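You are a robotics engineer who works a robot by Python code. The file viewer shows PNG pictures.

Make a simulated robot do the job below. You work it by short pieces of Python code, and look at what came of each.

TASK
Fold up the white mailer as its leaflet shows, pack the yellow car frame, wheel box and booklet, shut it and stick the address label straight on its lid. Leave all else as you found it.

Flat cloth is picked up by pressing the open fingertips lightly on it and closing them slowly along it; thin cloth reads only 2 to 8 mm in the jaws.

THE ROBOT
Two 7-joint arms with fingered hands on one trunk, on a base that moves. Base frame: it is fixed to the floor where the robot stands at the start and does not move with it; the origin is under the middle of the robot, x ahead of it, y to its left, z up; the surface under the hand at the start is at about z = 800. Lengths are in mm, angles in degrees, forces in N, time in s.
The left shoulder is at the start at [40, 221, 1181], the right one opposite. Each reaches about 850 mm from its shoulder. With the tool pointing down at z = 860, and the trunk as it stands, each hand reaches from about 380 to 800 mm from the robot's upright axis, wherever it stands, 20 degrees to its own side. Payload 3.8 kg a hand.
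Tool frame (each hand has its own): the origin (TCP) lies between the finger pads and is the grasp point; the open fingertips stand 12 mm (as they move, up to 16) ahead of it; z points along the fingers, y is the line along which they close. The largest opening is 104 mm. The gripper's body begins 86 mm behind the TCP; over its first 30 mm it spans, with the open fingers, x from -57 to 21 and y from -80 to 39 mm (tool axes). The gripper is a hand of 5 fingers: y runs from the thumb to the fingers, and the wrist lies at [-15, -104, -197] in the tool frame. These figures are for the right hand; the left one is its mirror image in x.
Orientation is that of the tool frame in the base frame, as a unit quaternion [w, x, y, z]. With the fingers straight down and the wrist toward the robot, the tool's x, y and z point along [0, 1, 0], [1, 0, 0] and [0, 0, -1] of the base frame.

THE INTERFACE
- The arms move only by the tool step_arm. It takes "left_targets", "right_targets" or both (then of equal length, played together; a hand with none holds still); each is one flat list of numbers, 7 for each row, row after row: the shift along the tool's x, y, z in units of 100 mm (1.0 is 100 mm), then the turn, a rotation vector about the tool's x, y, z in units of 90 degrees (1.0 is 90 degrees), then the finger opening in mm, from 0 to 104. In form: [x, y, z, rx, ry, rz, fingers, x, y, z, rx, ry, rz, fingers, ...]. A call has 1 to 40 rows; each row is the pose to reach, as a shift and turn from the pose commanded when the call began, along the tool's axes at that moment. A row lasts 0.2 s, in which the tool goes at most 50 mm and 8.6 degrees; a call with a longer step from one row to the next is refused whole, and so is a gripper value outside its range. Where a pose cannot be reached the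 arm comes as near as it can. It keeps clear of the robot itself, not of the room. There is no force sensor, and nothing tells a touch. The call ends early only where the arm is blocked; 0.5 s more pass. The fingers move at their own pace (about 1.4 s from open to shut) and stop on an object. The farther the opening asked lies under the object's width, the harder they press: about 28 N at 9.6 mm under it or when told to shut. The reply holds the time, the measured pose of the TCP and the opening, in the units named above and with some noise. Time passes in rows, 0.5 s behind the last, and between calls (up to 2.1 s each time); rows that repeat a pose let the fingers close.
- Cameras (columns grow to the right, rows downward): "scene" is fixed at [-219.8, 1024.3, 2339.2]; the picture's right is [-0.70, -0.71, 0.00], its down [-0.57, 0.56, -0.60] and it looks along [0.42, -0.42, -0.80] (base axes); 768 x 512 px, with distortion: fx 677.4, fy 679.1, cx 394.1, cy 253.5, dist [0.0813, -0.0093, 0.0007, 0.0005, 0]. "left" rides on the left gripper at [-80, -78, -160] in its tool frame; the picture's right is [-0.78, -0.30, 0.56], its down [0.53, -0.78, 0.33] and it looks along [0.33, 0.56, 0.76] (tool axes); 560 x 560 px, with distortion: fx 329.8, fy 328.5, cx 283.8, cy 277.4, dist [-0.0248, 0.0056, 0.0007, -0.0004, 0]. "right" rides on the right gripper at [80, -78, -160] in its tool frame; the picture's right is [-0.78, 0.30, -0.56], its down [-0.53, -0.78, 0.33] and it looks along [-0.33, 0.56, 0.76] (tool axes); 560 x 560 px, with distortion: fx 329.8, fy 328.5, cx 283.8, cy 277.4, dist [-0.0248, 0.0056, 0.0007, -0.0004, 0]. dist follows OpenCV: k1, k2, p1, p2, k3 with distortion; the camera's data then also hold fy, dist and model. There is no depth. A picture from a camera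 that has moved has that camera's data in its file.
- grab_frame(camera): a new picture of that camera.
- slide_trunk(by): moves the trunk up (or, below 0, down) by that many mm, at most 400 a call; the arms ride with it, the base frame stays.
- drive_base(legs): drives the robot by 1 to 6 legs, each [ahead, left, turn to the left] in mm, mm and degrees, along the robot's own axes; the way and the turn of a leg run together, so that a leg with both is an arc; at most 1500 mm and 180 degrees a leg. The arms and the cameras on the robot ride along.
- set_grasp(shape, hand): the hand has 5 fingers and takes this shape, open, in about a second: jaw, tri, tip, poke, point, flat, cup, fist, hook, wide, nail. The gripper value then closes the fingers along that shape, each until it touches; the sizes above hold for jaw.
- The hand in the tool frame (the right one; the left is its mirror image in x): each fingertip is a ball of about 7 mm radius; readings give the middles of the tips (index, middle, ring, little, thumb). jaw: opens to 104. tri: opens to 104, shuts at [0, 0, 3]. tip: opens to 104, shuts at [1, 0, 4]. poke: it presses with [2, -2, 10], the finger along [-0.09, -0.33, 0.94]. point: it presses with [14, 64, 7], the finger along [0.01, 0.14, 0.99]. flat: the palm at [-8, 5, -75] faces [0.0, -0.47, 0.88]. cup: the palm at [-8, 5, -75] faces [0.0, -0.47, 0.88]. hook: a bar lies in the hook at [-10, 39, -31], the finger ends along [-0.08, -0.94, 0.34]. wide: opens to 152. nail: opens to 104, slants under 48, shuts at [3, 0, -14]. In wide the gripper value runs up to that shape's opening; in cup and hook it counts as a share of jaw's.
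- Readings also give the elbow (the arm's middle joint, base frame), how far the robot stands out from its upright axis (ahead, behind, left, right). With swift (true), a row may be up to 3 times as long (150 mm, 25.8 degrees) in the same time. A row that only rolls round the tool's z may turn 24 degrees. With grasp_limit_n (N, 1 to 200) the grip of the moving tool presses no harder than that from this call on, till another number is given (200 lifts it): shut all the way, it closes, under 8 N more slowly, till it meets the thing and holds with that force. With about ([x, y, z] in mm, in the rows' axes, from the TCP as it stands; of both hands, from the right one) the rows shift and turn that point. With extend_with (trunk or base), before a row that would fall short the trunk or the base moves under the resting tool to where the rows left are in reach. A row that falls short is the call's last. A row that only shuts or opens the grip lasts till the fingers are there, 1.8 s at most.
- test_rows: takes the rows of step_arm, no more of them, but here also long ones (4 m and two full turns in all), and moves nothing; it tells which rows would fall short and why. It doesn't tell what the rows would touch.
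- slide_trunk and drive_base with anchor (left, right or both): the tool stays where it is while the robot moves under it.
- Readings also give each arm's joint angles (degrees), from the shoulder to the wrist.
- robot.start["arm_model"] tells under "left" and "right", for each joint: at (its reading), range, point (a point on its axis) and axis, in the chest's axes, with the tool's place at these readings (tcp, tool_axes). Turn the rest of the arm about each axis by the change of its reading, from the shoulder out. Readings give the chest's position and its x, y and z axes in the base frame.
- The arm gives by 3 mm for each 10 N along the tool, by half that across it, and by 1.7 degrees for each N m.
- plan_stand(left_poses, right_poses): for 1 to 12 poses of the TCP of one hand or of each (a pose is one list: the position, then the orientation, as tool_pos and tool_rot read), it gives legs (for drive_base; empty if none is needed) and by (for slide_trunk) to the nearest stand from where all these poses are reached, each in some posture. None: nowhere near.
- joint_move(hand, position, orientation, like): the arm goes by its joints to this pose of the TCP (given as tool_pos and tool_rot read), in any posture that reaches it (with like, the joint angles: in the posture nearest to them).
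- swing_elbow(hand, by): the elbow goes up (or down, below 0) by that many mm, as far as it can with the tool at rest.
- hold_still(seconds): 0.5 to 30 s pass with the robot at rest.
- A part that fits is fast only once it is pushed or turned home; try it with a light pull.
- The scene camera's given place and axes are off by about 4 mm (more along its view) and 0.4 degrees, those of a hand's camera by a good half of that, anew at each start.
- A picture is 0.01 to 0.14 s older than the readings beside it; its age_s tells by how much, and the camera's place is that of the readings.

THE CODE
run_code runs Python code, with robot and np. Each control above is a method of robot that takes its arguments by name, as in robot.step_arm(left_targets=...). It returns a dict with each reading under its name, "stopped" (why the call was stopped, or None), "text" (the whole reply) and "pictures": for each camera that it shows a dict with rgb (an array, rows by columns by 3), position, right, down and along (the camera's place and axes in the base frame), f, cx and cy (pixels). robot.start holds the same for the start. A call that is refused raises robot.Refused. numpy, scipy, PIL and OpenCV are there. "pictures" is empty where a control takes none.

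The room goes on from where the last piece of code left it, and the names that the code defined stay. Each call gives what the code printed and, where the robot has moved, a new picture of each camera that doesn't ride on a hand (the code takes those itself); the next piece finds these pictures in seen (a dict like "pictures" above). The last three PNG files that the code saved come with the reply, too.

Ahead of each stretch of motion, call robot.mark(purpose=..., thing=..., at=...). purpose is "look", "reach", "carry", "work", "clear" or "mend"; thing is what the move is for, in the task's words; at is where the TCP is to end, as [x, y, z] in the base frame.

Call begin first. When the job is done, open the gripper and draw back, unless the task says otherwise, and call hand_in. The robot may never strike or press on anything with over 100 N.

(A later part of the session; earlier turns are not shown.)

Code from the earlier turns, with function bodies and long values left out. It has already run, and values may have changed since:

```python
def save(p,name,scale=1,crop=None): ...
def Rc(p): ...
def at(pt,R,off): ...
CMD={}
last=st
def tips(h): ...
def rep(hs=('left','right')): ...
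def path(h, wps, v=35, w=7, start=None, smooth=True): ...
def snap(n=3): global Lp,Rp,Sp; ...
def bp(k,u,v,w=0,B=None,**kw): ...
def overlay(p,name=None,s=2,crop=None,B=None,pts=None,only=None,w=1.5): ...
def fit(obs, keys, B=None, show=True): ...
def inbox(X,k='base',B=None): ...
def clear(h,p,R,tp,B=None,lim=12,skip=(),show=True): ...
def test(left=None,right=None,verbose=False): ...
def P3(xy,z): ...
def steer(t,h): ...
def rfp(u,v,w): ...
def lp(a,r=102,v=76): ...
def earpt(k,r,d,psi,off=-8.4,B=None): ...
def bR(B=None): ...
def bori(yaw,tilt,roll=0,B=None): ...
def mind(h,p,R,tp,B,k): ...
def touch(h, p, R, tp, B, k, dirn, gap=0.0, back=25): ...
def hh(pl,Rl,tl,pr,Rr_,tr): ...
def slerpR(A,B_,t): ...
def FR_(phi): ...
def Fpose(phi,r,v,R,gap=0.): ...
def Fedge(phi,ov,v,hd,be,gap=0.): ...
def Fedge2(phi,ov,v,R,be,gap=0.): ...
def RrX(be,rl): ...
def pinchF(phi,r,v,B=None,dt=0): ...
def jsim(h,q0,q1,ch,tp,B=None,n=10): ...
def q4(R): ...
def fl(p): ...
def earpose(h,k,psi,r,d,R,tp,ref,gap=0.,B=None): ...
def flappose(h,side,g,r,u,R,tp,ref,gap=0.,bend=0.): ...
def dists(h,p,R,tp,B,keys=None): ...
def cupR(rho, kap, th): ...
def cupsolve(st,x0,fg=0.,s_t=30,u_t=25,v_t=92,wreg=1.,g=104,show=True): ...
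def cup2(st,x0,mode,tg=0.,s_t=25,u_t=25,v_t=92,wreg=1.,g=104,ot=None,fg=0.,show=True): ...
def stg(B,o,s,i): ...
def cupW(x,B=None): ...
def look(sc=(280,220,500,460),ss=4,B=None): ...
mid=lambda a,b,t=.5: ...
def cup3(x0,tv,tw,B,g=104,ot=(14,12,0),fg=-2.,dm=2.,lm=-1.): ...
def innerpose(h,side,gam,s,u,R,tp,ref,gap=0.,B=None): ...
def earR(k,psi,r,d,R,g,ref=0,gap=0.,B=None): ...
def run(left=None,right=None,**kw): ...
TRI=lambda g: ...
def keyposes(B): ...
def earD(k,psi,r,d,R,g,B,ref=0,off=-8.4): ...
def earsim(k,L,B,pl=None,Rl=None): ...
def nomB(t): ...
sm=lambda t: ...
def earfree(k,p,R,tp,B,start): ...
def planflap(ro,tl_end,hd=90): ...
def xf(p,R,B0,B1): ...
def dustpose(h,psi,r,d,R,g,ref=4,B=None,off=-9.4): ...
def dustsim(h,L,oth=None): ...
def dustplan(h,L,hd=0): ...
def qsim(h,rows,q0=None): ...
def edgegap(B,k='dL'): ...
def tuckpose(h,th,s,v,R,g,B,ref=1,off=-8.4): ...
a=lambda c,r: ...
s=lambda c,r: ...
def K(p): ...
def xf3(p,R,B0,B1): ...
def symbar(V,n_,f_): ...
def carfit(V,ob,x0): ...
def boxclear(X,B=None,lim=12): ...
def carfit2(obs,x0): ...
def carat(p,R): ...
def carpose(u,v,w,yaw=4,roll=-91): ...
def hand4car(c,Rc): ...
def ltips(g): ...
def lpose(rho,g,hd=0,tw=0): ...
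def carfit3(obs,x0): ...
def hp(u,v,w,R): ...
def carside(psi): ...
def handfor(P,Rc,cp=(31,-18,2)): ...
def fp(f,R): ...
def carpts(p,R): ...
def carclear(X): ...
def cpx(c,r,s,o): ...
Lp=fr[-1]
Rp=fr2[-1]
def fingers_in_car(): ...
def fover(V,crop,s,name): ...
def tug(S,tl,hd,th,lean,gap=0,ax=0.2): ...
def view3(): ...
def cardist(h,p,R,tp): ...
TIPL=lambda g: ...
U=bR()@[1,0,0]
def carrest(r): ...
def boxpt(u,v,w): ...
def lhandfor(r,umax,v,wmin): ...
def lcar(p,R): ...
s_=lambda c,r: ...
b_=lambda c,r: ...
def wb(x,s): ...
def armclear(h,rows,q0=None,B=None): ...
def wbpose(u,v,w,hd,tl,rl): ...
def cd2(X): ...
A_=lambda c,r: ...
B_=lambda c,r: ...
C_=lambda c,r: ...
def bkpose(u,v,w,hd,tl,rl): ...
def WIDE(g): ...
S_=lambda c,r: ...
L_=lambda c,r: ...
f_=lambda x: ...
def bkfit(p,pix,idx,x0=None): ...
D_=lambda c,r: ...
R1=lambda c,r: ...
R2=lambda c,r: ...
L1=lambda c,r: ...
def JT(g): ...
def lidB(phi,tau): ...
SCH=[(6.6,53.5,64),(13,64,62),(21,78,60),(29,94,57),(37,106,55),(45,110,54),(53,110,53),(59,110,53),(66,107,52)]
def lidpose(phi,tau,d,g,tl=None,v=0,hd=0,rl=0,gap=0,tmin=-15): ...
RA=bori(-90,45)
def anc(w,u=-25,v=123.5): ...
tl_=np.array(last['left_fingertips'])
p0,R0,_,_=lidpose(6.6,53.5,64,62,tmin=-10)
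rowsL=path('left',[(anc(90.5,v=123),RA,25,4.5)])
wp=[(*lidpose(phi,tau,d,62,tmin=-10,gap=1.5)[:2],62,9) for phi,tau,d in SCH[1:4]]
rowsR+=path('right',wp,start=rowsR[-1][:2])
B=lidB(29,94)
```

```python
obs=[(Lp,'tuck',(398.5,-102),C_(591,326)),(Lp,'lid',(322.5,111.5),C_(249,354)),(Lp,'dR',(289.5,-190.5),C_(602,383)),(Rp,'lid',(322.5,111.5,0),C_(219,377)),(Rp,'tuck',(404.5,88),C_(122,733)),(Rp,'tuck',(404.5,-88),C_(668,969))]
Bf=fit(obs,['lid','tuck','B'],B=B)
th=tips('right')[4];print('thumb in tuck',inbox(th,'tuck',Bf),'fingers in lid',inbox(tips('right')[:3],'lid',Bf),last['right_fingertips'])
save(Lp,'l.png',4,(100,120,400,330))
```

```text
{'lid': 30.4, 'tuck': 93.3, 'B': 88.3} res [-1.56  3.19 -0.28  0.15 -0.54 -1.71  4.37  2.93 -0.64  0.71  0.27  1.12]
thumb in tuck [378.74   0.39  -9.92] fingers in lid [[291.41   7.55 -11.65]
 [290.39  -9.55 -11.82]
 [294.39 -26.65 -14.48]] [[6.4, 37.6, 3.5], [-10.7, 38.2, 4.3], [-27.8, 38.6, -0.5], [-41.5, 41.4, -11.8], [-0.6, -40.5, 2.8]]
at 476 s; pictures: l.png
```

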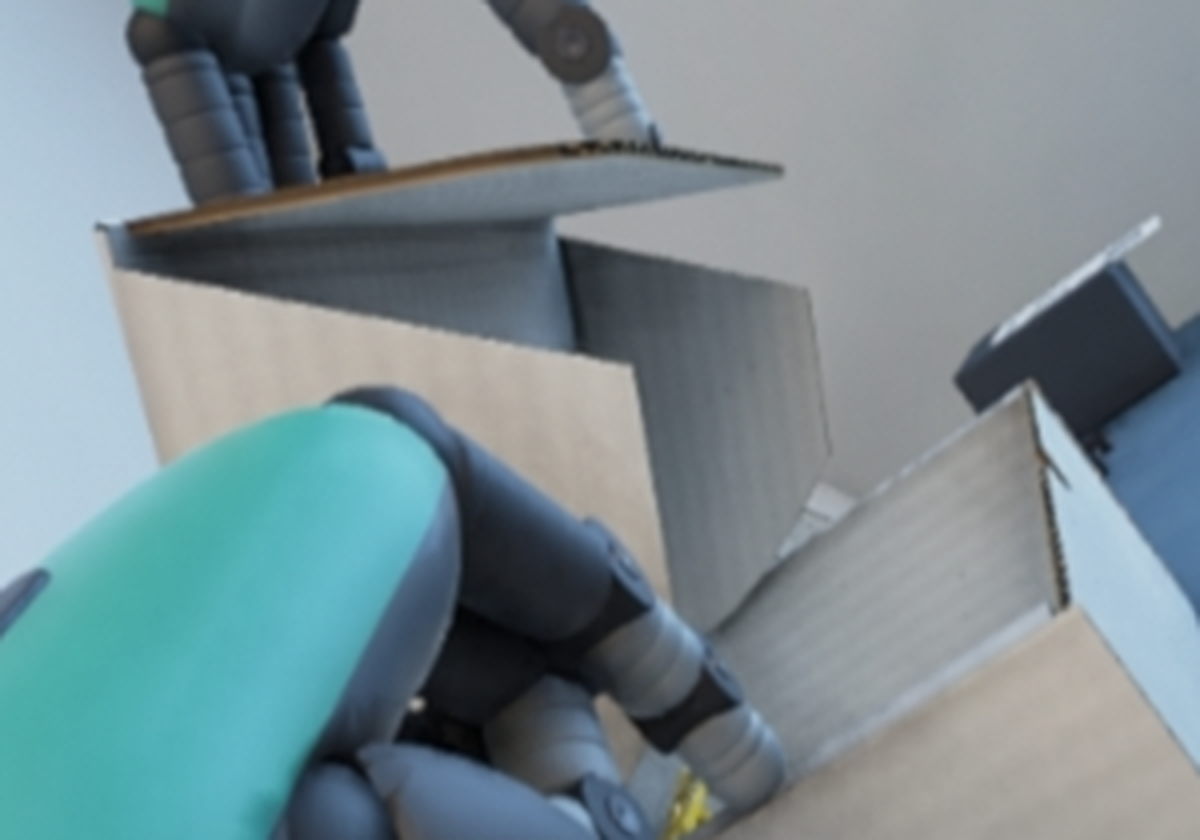

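```python
wp=[(*lidpose(phi,tau,d,63,tmin=-10,gap=0.8)[:2],62,8) for phi,tau,d in [(37,106,55),(45,111,54),(53,111,53)]]
rowsR=path('right',wp)
run(right=rowsR); rep()
print(inbox(tips('left')[0]),[inbox(x).round(1) for x in tips('right')],last['right_fingertips'])
B=lidB(53,110)
snap(2); overlay(Rp,'r.png',2,B=B,only=['lid','tuck','F']); overlay(Lp,'l.png',3,(100,100,470,500),B=B,only=['lid','tuck','F','dL','dR','oL']); overlay(Sp,'s.png',5,(300,190,470,360),B=B,only=['lid','tuck','F','dL','dR','oL'])
```

```text
t 478.1 stopped None base [-52.0, 281.6, 0.7] chest [-50.8, 283.6, 1186.2]
  left [465.  491.  884.8] dev [-2.28  1.05  2.97] 0.5deg open 25.0 q [ 41.  48. -41.  66. 143. -74. -99.] elb [ 124.  711. 1022.]
  right [485.2 353.  948.2] dev [-1.59 -0.69 -0.07] 0.3deg open 62.8 q [ 107.   16. -112.  104.   38.  -66.  100.] elb [ 277.   11. 1224.]
t 478.1 stopped None base [-52.0, 281.6, 0.7] chest [-50.8, 283.6, 1186.2]
  left [465.  491.  884.8] dev [-2.28  1.05  2.97] 0.5deg open 25.0 q [ 41.  48. -41.  66. 143. -74. -99.] elb [ 124.  711. 1022.]
  right [485.2 353.  948.2] dev [-1.59 -0.69 -0.07] 0.3deg open 62.8 q [ 107.   16. -112.  104.   38.  -66.  100.] elb [ 277.   11. 1224.]
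[-26.18 121.86  94.8 ] [array([ 10.5,   6. , 155.1]), array([ 10.7, -11.1, 153.8]), array([  9. , -28.3, 158.2]), array([  8.5, -42.1, 169.7]), array([-64.3,  -0.3, 133.3])] [[6.5, 39.1, 3.0], [-10.6, 38.9, 4.2], [-27.8, 38.6, -0.5], [-41.5, 41.4, -11.8], [0.0, -38.8, 2.8]]
at 478 s; pictures: scene, r.png, l.png, s.png
```

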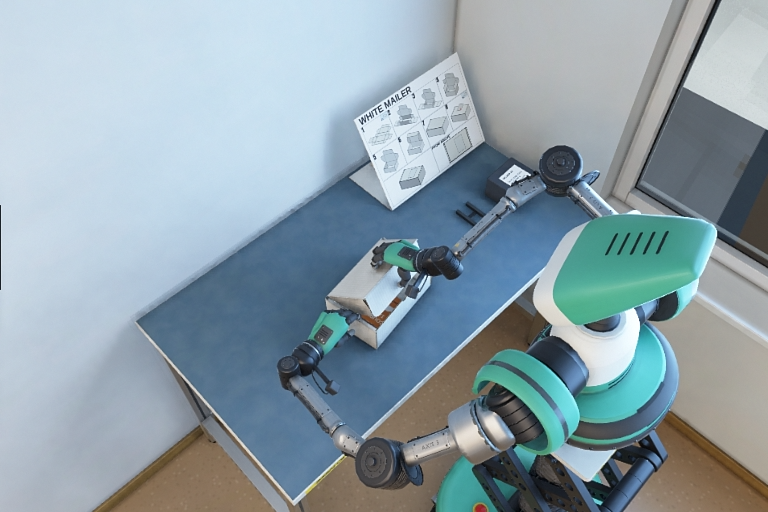

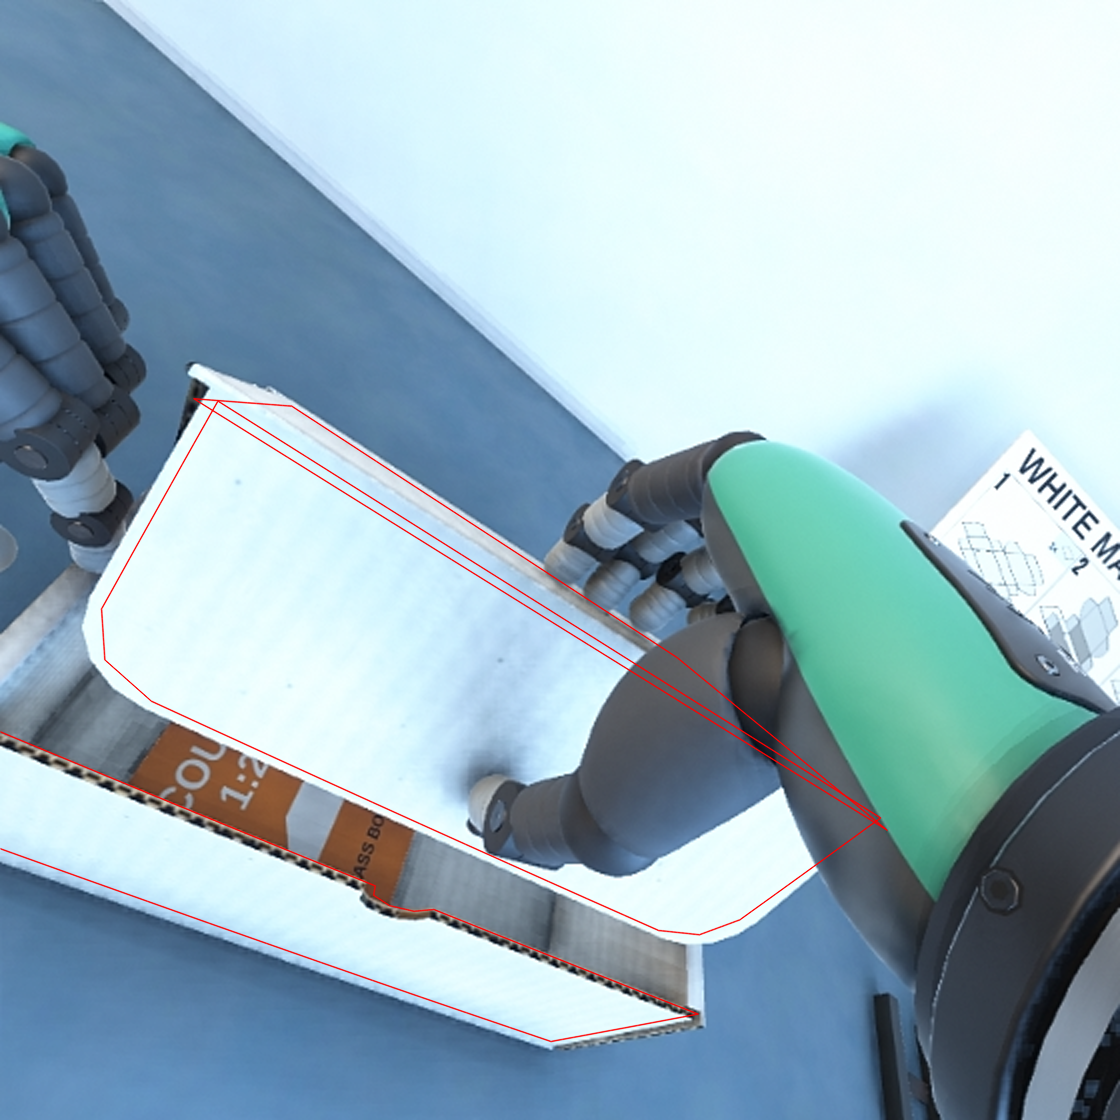

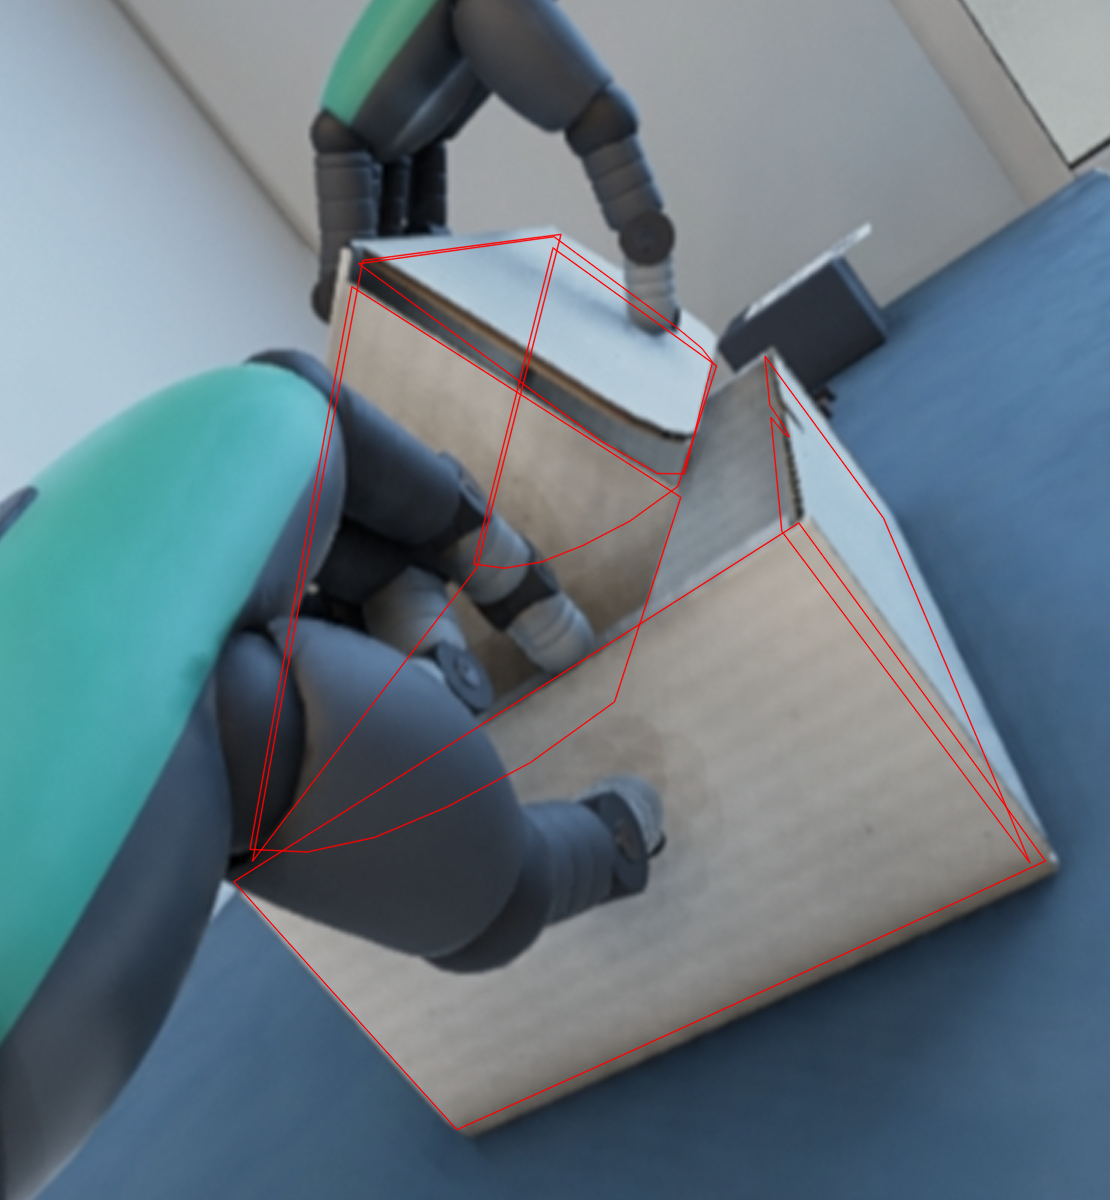

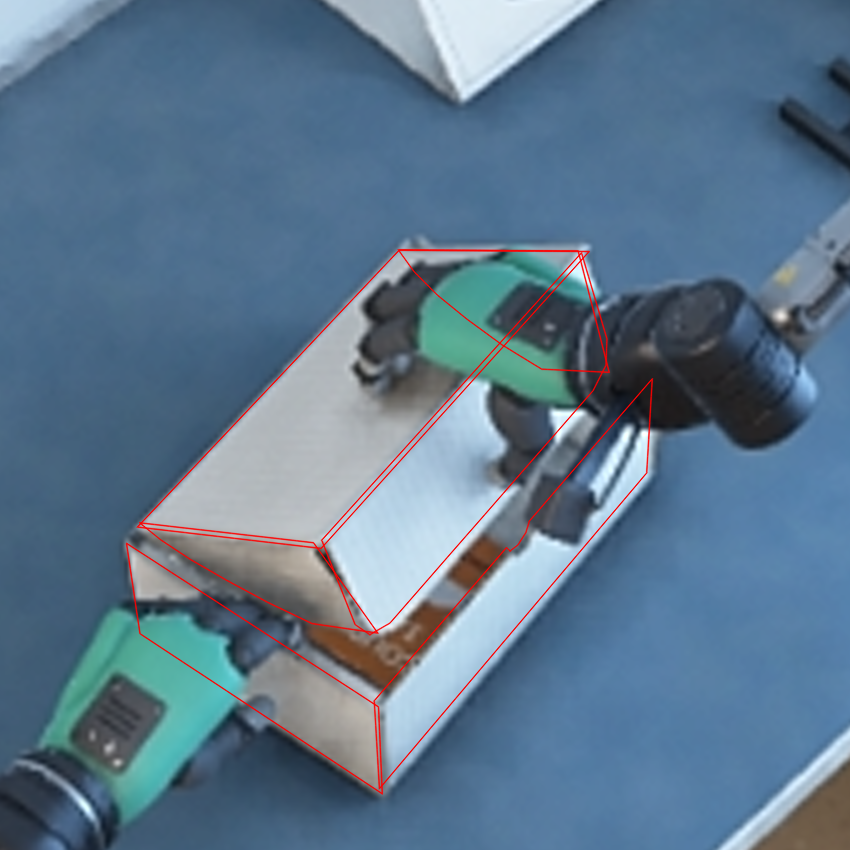

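```python
wp=[(*lidpose(phi,tau,d,63,tmin=-10,gap=0)[:2],62,6) for phi,tau,d in [(59,111.5,54),(64,110.5,54),(68,108,53)]]
rowsR=path('right',wp)
for p,R,g in rowsR: print(inbox(p+R@JT(62)[4]).round(),end=' ')
run(right=rowsR); rep()
print(inbox(tips('left')[0]),[inbox(x).round(1) for x in tips('right')],last['right_fingertips'])
B=lidB(67,105)
snap(2); overlay(Rp,'r.png',2,B=B,only=['lid','tuck','F']); overlay(Lp,'l.png',3,(100,100,470,500),B=B,only=['lid','tuck','F','oL']); overlay(Sp,'s.png',5,(300,190,470,360),B=B,only=['lid','F','oL'])
```

```text
[-64.  -0. 126.] [-65.   0. 120.] [-67.  -0. 113.] [-68.  -0. 106.] [-70.  -0. 100.] [-72.  -0.  94.] t 479.8 stopped None base [-52.0, 281.7, 0.7] chest [-50.5, 283.8, 1185.8]
  left [465.1 491.1 884.8] dev [-2.18  1.15  2.97] 0.5deg open 25.5 q [ 41.  48. -40.  66. 143. -74. -99.] elb [ 124.  711. 1022.]
  right [472.9 353.  918.8] dev [0.05 1.55 0.77] 0.2deg open 64.7 q [ 101.   14. -120.  109.   13.  -76.  116.] elb [ 285.   17. 1192.]
t 479.8 stopped None base [-52.0, 281.7, 0.7] chest [-50.5, 283.8, 1185.8]
  left [465.1 491.1 884.8] dev [-2.18  1.15  2.97] 0.5deg open 25.5 q [ 41.  48. -40.  66. 143. -74. -99.] elb [ 124.  711. 1022.]
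  right [472.9 353.  918.8] dev [0.05 1.55 0.77] 0.2deg open 64.7 q [ 101.   14. -120.  109.   13.  -76.  116.] elb [ 285.   17. 1192.]
[-26.07 121.95  94.8 ] [array([ -6. ,   7.9, 132.9]), array([ -5.8,  -9.8, 133.4]), array([-10.5, -26.4, 135.7]), array([-16.7, -40.3, 145.7]), array([-71.2,   2.7,  94.3])] [[6.5, 37.0, 4.3], [-11.2, 37.5, 4.0], [-27.8, 34.7, -0.4], [-41.7, 34.6, -12.2], [1.0, -38.7, 3.8]]
at 480 s; pictures: scene, r.png, l.png, s.png
```

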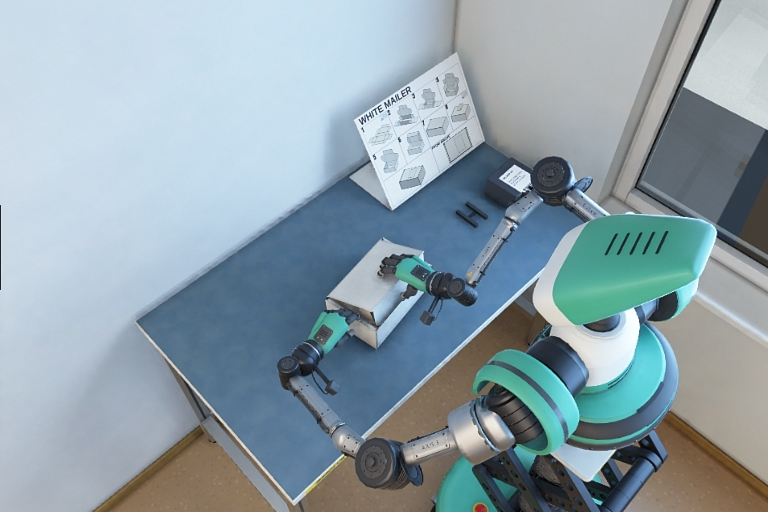

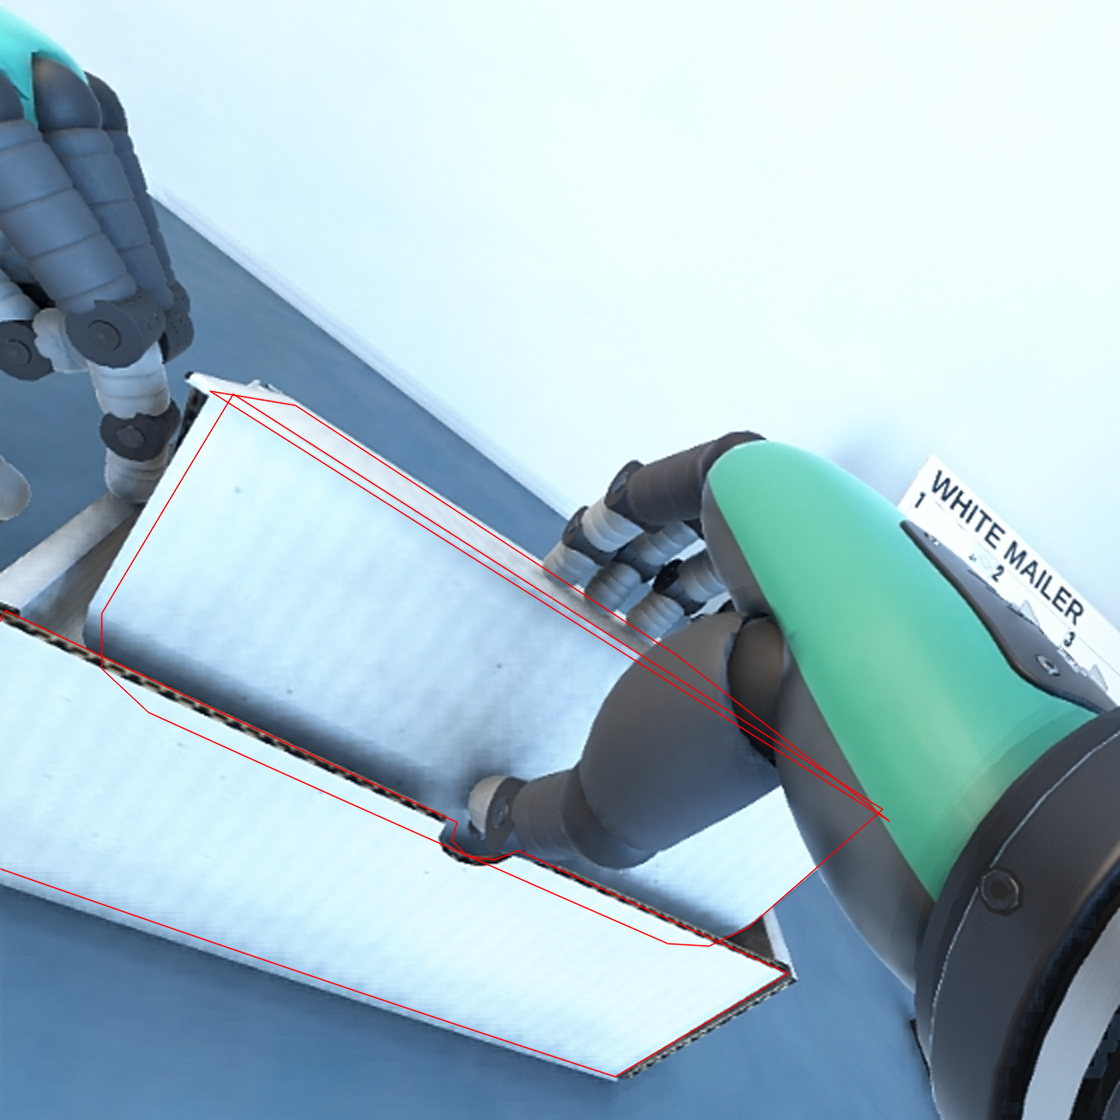

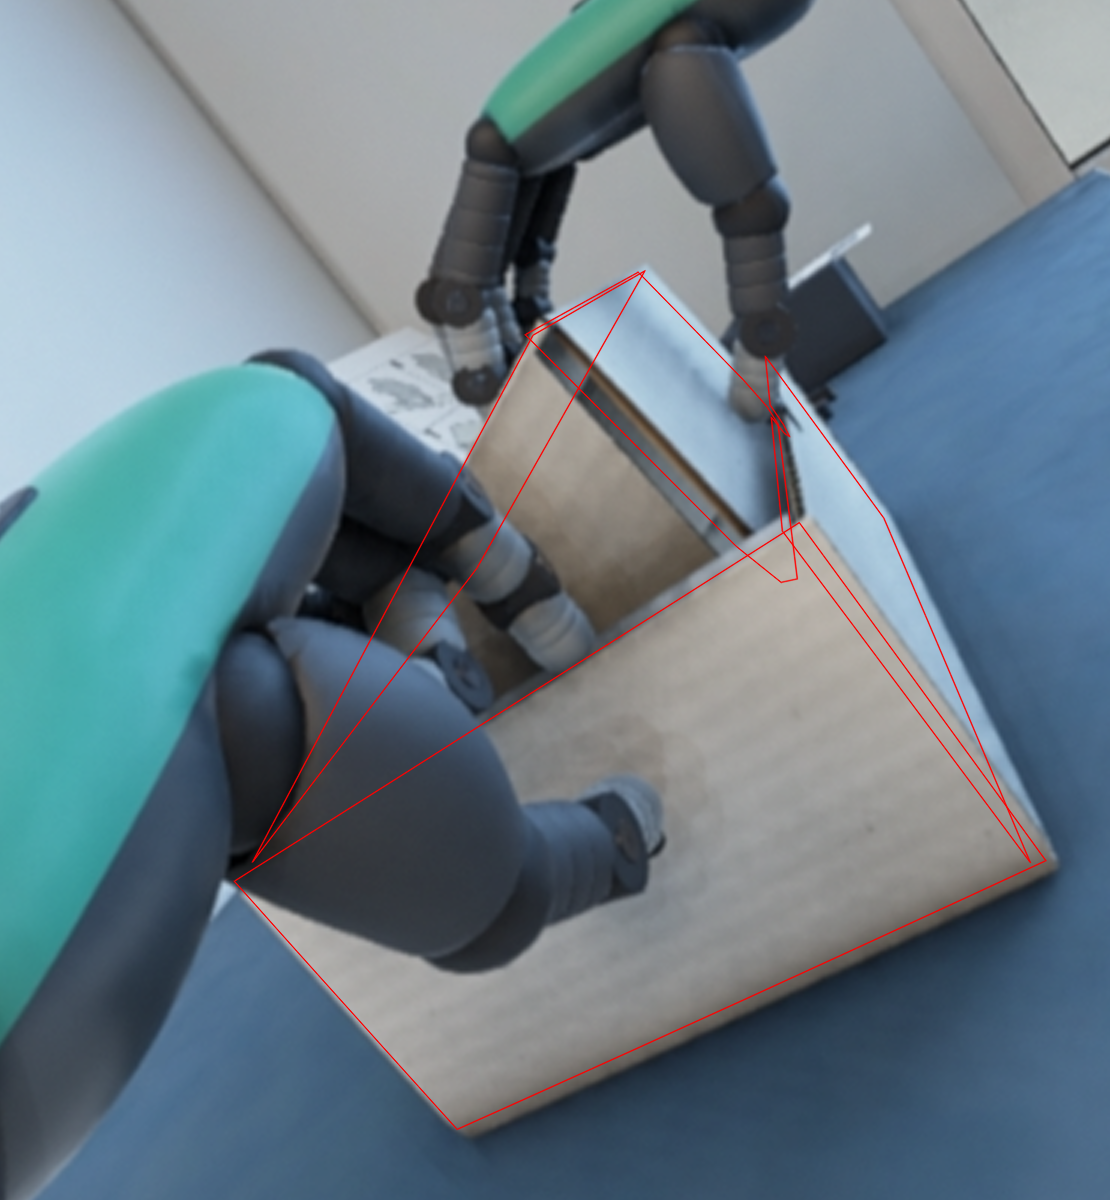

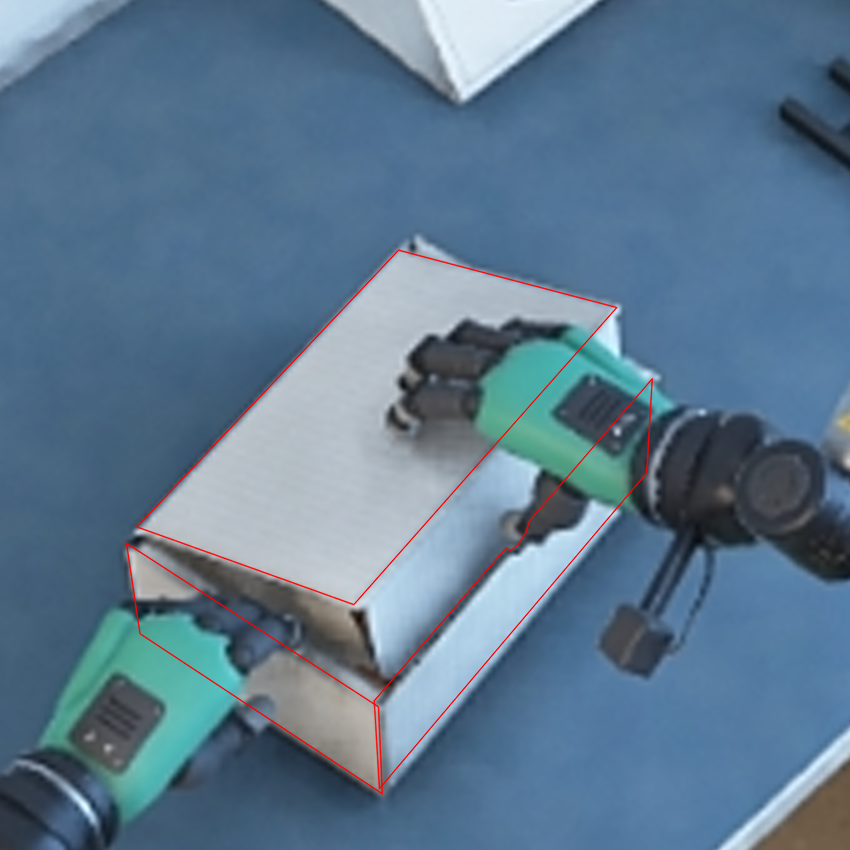

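```python
def presspose(phi,tl,g,a_=101,off=8.4,v=-2):
    B=lidB(phi,100);R=bori(0,tl);f=(JT(g)[0]+JT(g)[1])/2
    return bp('lid',167.5+a_,v,-off,B=B)-R@f,R
print(inbox(tips('right')[:2],'lid',lidB(68,100)), inbox(CMD['right'][0]), inbox(presspose(68,30.5,62)[0]))
wp=[(*presspose(69.5,20,66),68,8),(*presspose(73,8,68),68,8),(*presspose(80,-1,68),68,7),(*presspose(86,-3,68),68,5),(*presspose(90,-4,68),68,3)]
rowsR=path('right',wp,w=4.5)
n=len(rowsR)
hold=[(CMD['left'][0],CMD['left'][1],25)]*4
rowsL=hold+path('left',[(anc(104,v=128),RA,25,8),(anc(150,-30,172),bori(-90,38),25,16)])
for p,R,g in rowsR: print(inbox(p+R@JT(68)[4]).round(),end=' ')
print(n,len(rowsL),qsim('right',rowsR))
run(left=rowsL,right=rowsR); rep()
print([inbox(x).round(1) for x in tips('right')],last['right_fingertips'])
B=lidB(90,90)
snap(2); overlay(Rp,'r.png',2,B=B,only=['lid','F']); save(Lp,'l.png',3,(100,100,470,500)); save(Sp,'s.png',5,(300,190,470,360))
```

```text
[[268.21   7.89  -7.89]
 [268.19  -9.81  -8.42]] [-40.27  -0.   116.73] [-41.44   0.7  117.5 ]
[-79.   0.  97.] [-83.   1. 101.] [-86.   1. 105.] [-89.   1. 109.] [-91.   1. 113.] [-94.   1. 115.] [-96.   1. 116.] [-97.   1. 115.] [-98.   1. 111.] [-99.   1. 108.] [-99.   1. 106.] [-100.    1.  103.] 12 10 ('emax 0 mmin 35 dq 8', array([ 86.,  18., -91.,  95.,  48., -76.,  74.]))
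t 482.7 stopped None base [-52.0, 281.6, 0.7] chest [-49.2, 282.4, 1185.7]
  left [453.1 540.4 942.4] dev [-1.46  2.86  1.07] 0.3deg open 25.3 q [ 44.  58. -38.  75. 140. -76. -89.] elb [ 108.  745. 1064.]
  right [454.4 350.  906.7] dev [-1.06  0.64  2.1 ] 0.1deg open 64.5 q [ 104.   15. -110.   96.   61.  -64.   84.] elb [ 282.   22. 1212.]
t 482.7 stopped None base [-52.0, 281.6, 0.7] chest [-49.2, 282.4, 1185.7]
  left [453.1 540.4 942.4] dev [-1.46  2.86  1.07] 0.3deg open 25.3 q [ 44.  58. -38.  75. 140. -76. -89.] elb [ 108.  745. 1064.]
  right [454.4 350.  906.7] dev [-1.06  0.64  2.1 ] 0.1deg open 64.5 q [ 104.   15. -110.   96.   61.  -64.   84.] elb [ 282.   22. 1212.]
[array([-20.5,   7.6,  98.6]), array([-21.2, -10.8,  98.7]), array([-21.9, -26.6, 102.6]), array([-22.2, -40.3, 114.6]), array([-97.6,   2.5, 104.3])] [[6.1, 38.6, 4.1], [-12.3, 37.9, 4.1], [-28.1, 36.9, 0.3], [-41.8, 35.8, -11.7], [1.0, -38.7, 3.8]]
at 483 s; pictures: scene, r.png, l.png, s.png
```

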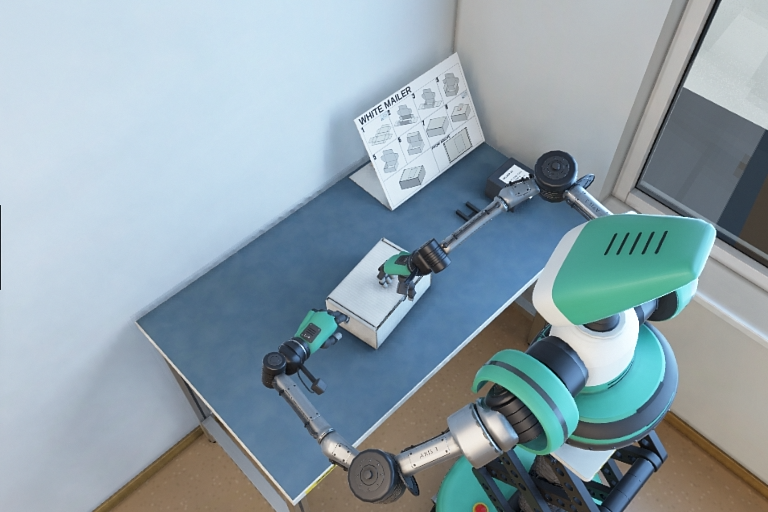

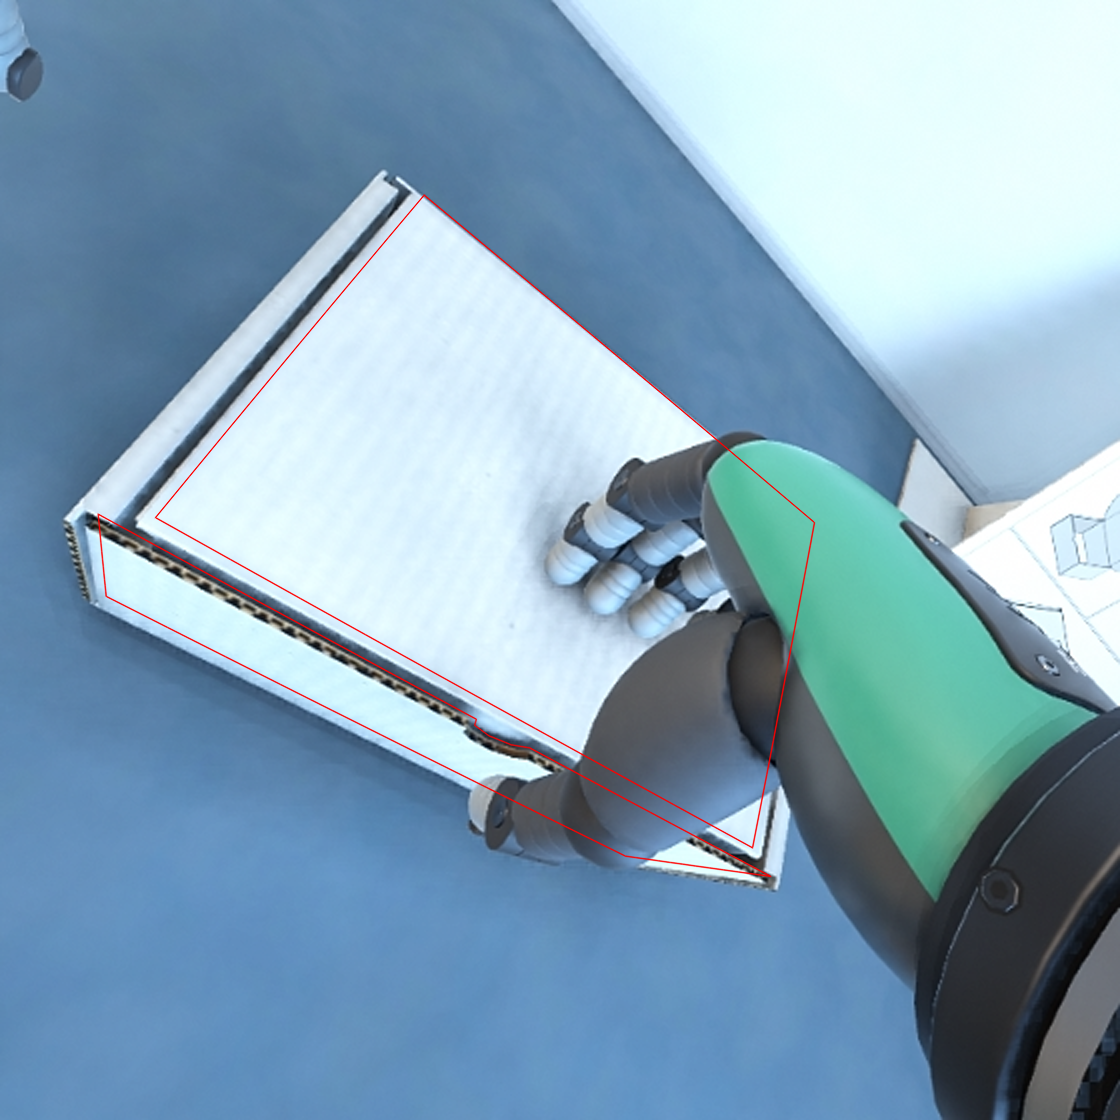

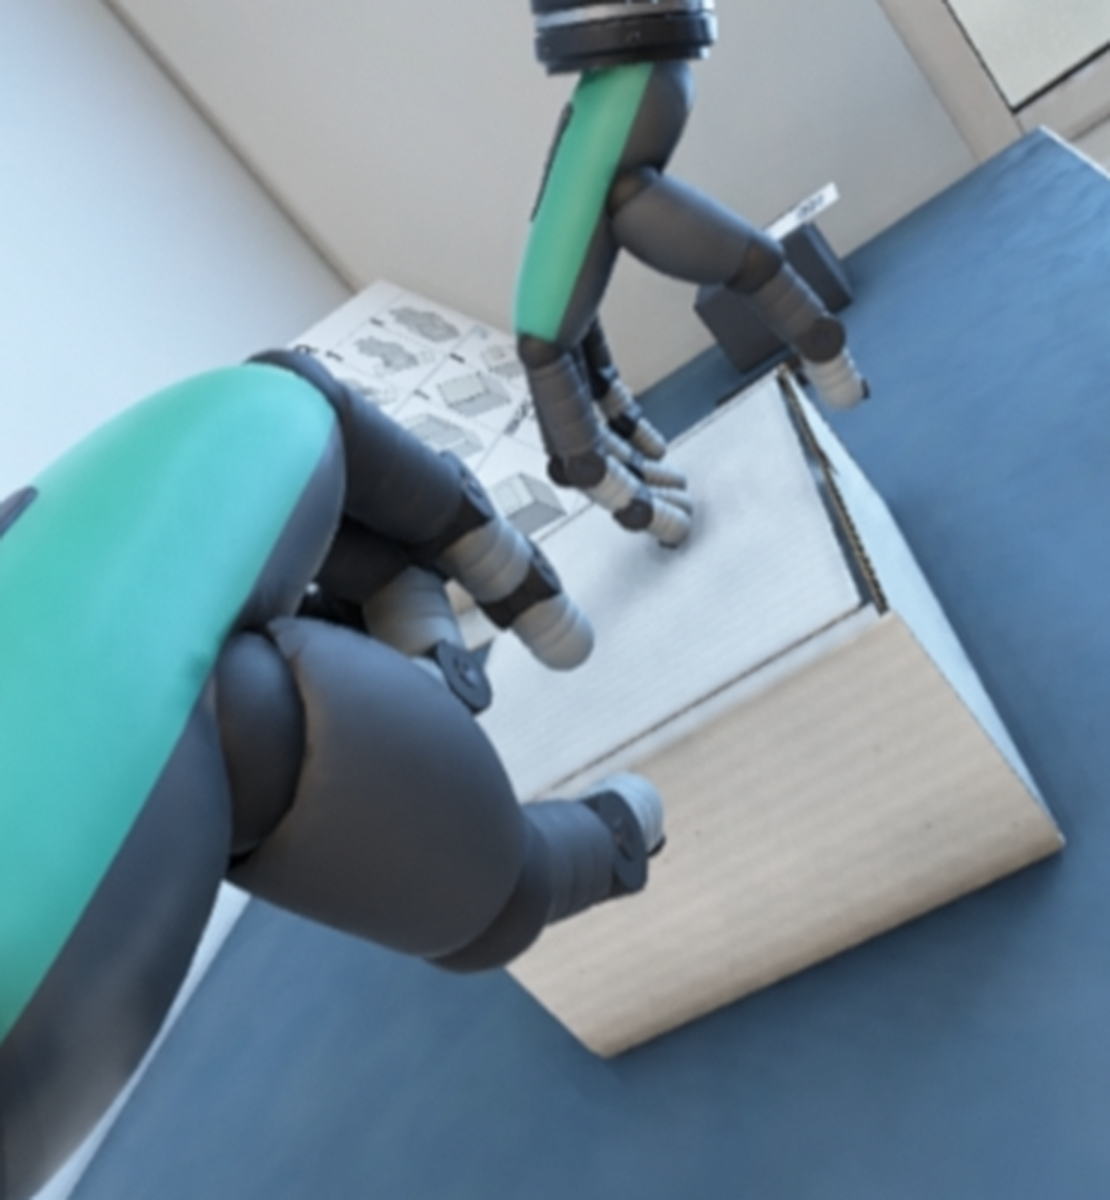

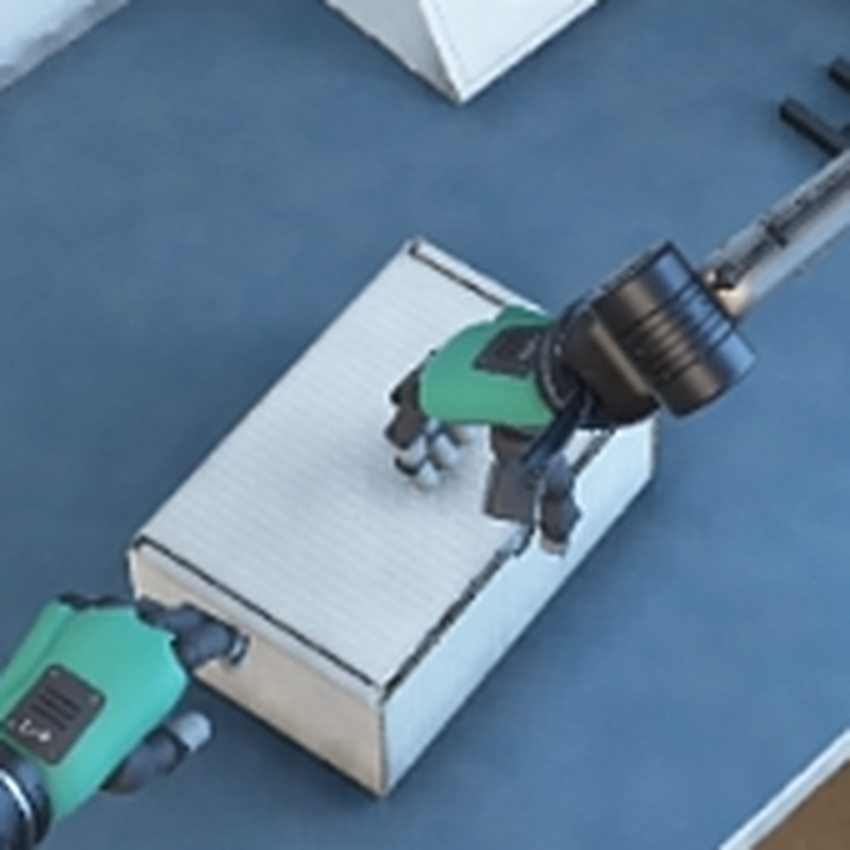

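```python
p,R=CMD['right']
run(right=[(p-[0,0,d],R,68) for d in (2.5,4.5,6,6)]); rep(['right'])
print([inbox(x).round(1) for x in tips('right')],last['right_fingertips'])
snap(2); RpP,LpP=Rp,Lp; save(Rp,'r.png',3,(0,60,400,460)); save(Lp,'l.png',5,(230,190,470,400))
```

```text
t 483.8 stopped None base [-52.0, 281.6, 0.7] chest [-49.4, 282.1, 1185.7]
  left [453.  540.1 942.2] dev [-1.56  2.56  0.87] 0.2deg open 25.3 q [ 44.  58. -38.  75. 140. -76. -89.] elb [ 110.  744. 1058.]
  right [454.7 350.6 902. ] dev [-0.76  1.24  3.4 ] 0.1deg open 65.0 q [ 103.   14. -110.   96.   60.  -64.   84.] elb [ 283.   21. 1207.]
t 483.8 stopped None base [-52.0, 281.6, 0.7] chest [-49.4, 282.1, 1185.7]
  right [454.7 350.6 902. ] dev [-0.76  1.24  3.4 ] 0.1deg open 65.0 q [ 103.   14. -110.   96.   60.  -64.   84.] elb [ 283.   21. 1207.]
[array([-20.1,   8.2,  94. ]), array([-20.2, -10. ,  94. ]), array([-21.5, -26. ,  97.9]), array([-21.8, -39.7, 109.9]), array([-97.2,   3. ,  99.5])] [[6.1, 38.6, 4.1], [-12.1, 38.5, 4.1], [-28.1, 36.9, 0.3], [-41.8, 35.8, -11.7], [1.0, -38.7, 3.8]]
at 484 s; pictures: scene, r.png, l.png
```

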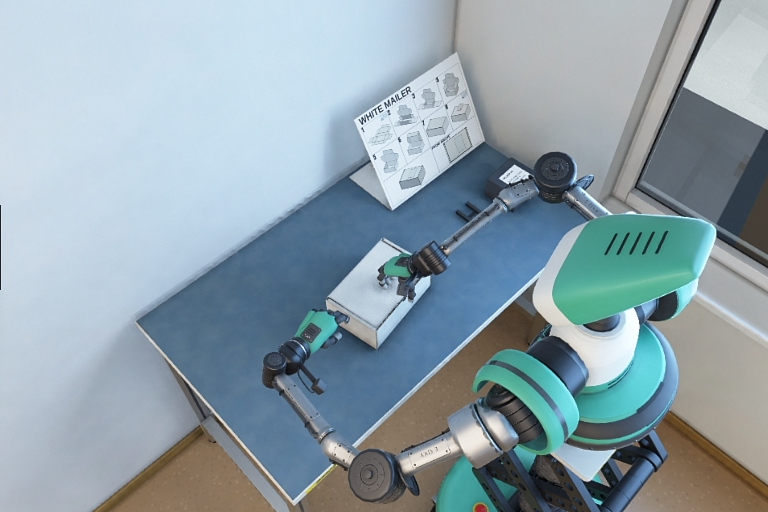

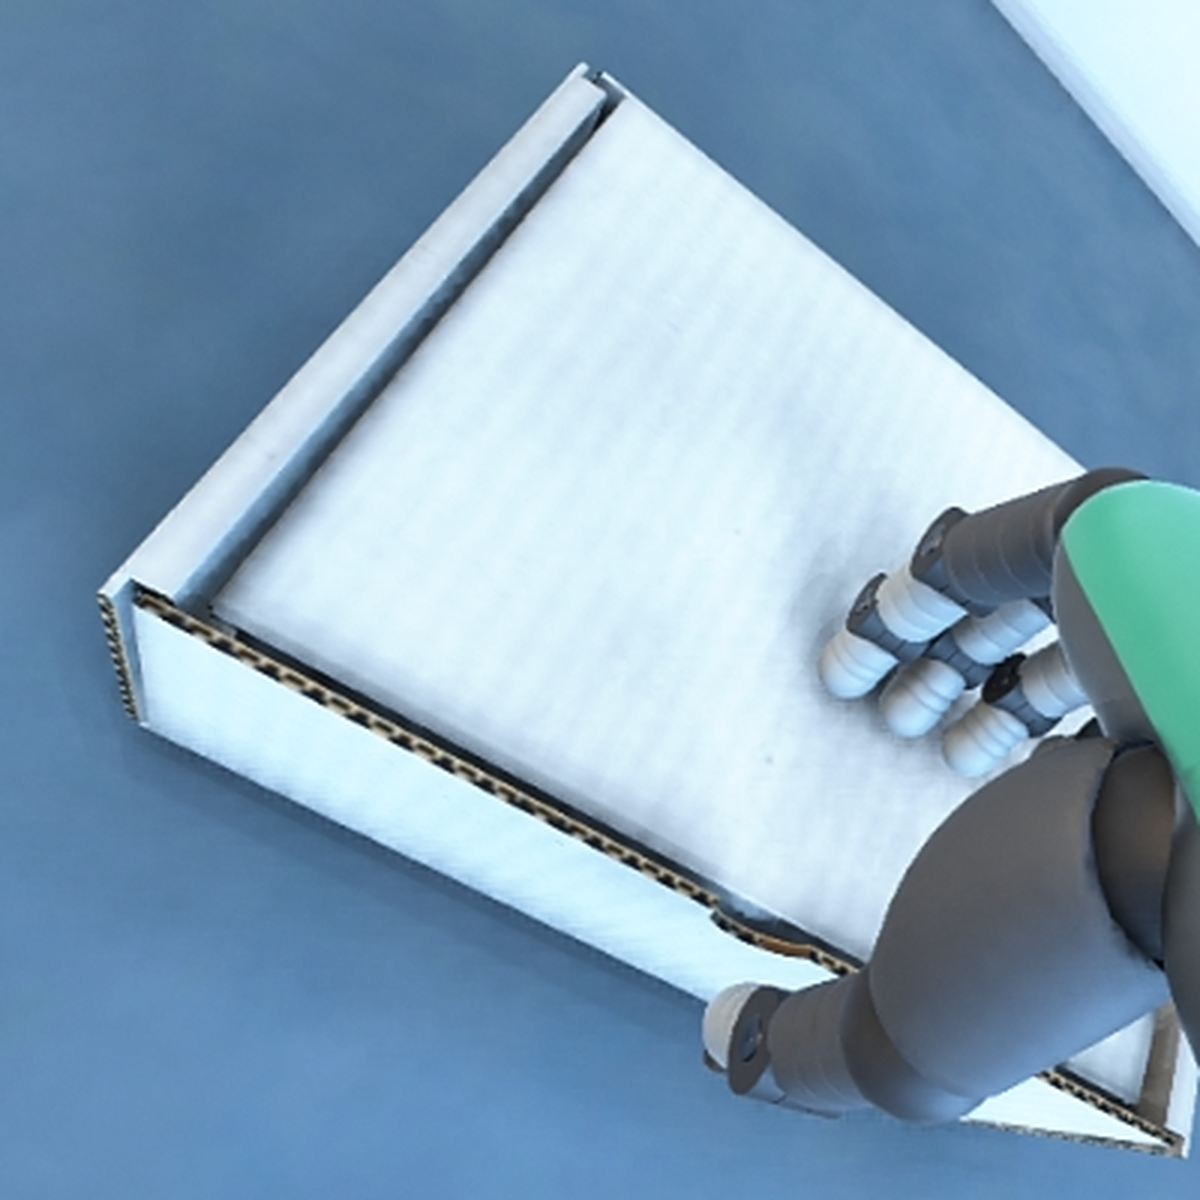

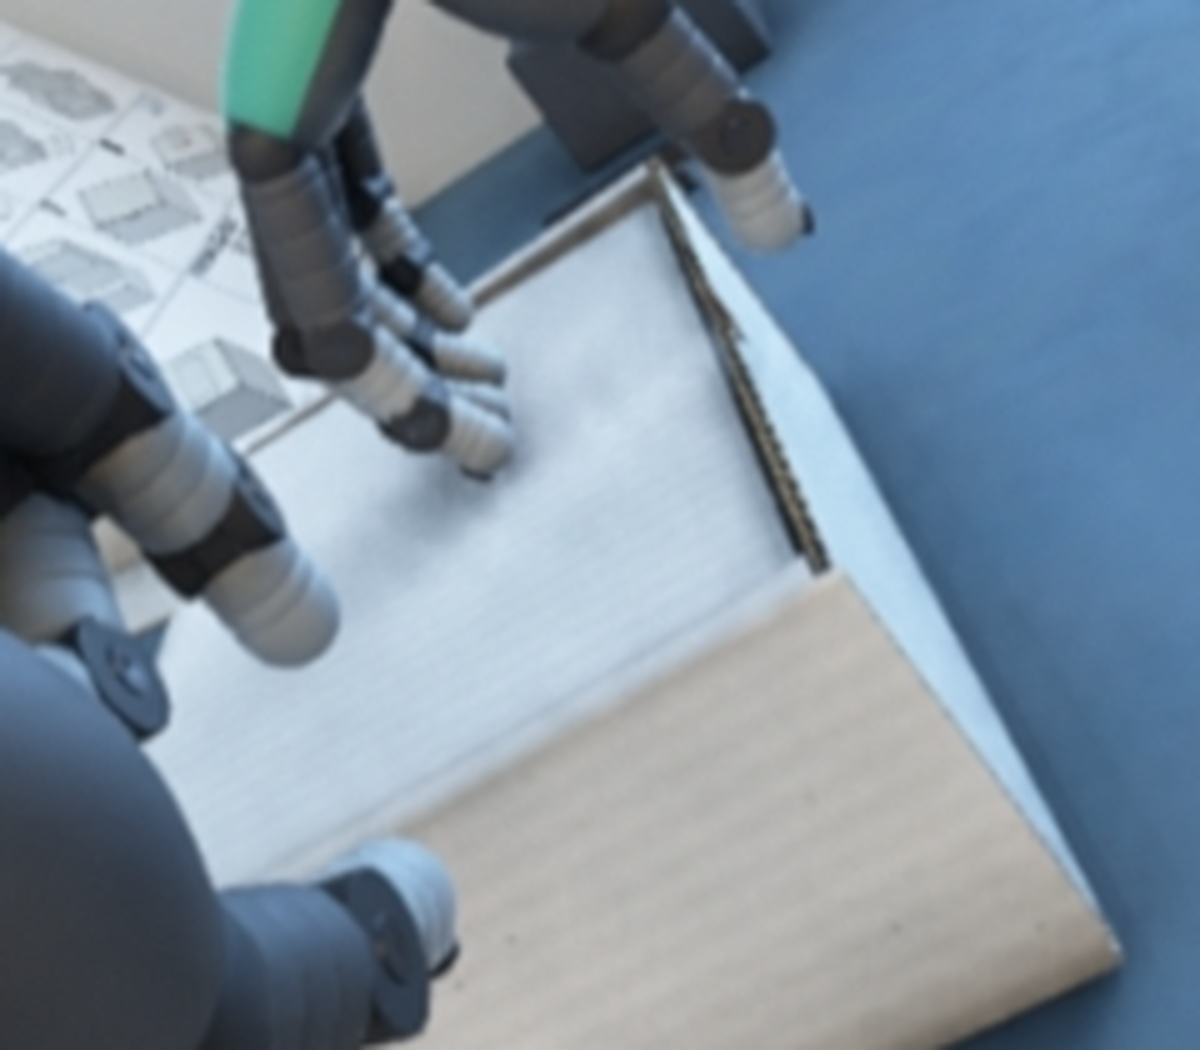

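```python
robot.mark(purpose='clear',thing='white mailer',at=list(boxpt(-75,-45,175)))
p,R=CMD['right']
rowsR=path('right',[(p+[0,0,22],R,68,11),(boxpt(-75,-45,175),bori(0,6),60,28)])
run(right=rowsR); rep(['right'])
snap(3); RpS,LpS,SpS=Rp,Lp,Sp; save(Rp,'r.png',2); save(Lp,'l.png',5,(230,190,470,400)); save(Sp,'s.png',5,(300,190,470,360))
```

```text
t 485.4 stopped None base [-52.0, 281.6, 0.7] chest [-47.4, 284.1, 1184.7]
  left [453.7 541.3 942.2] dev [-0.86  3.76  0.87] 0.2deg open 25.3 q [ 44.  59. -38.  75. 140. -76. -89.] elb [ 107.  745. 1059.]
  right [443.8 299.8 977. ] dev [-1.9  -1.71  0.7 ] 0.3deg open 59.7 q [ 113.   28. -110.  114.   54.  -67.   90.] elb [ 255.  -44. 1252.]
t 485.4 stopped None base [-52.0, 281.6, 0.7] chest [-47.4, 284.1, 1184.7]
  right [443.8 299.8 977. ] dev [-1.9  -1.71  0.7 ] 0.3deg open 59.7 q [ 113.   28. -110.  114.   54.  -67.   90.] elb [ 255.  -44. 1252.]
at 485 s; pictures: scene, r.png, l.png, s.png
```

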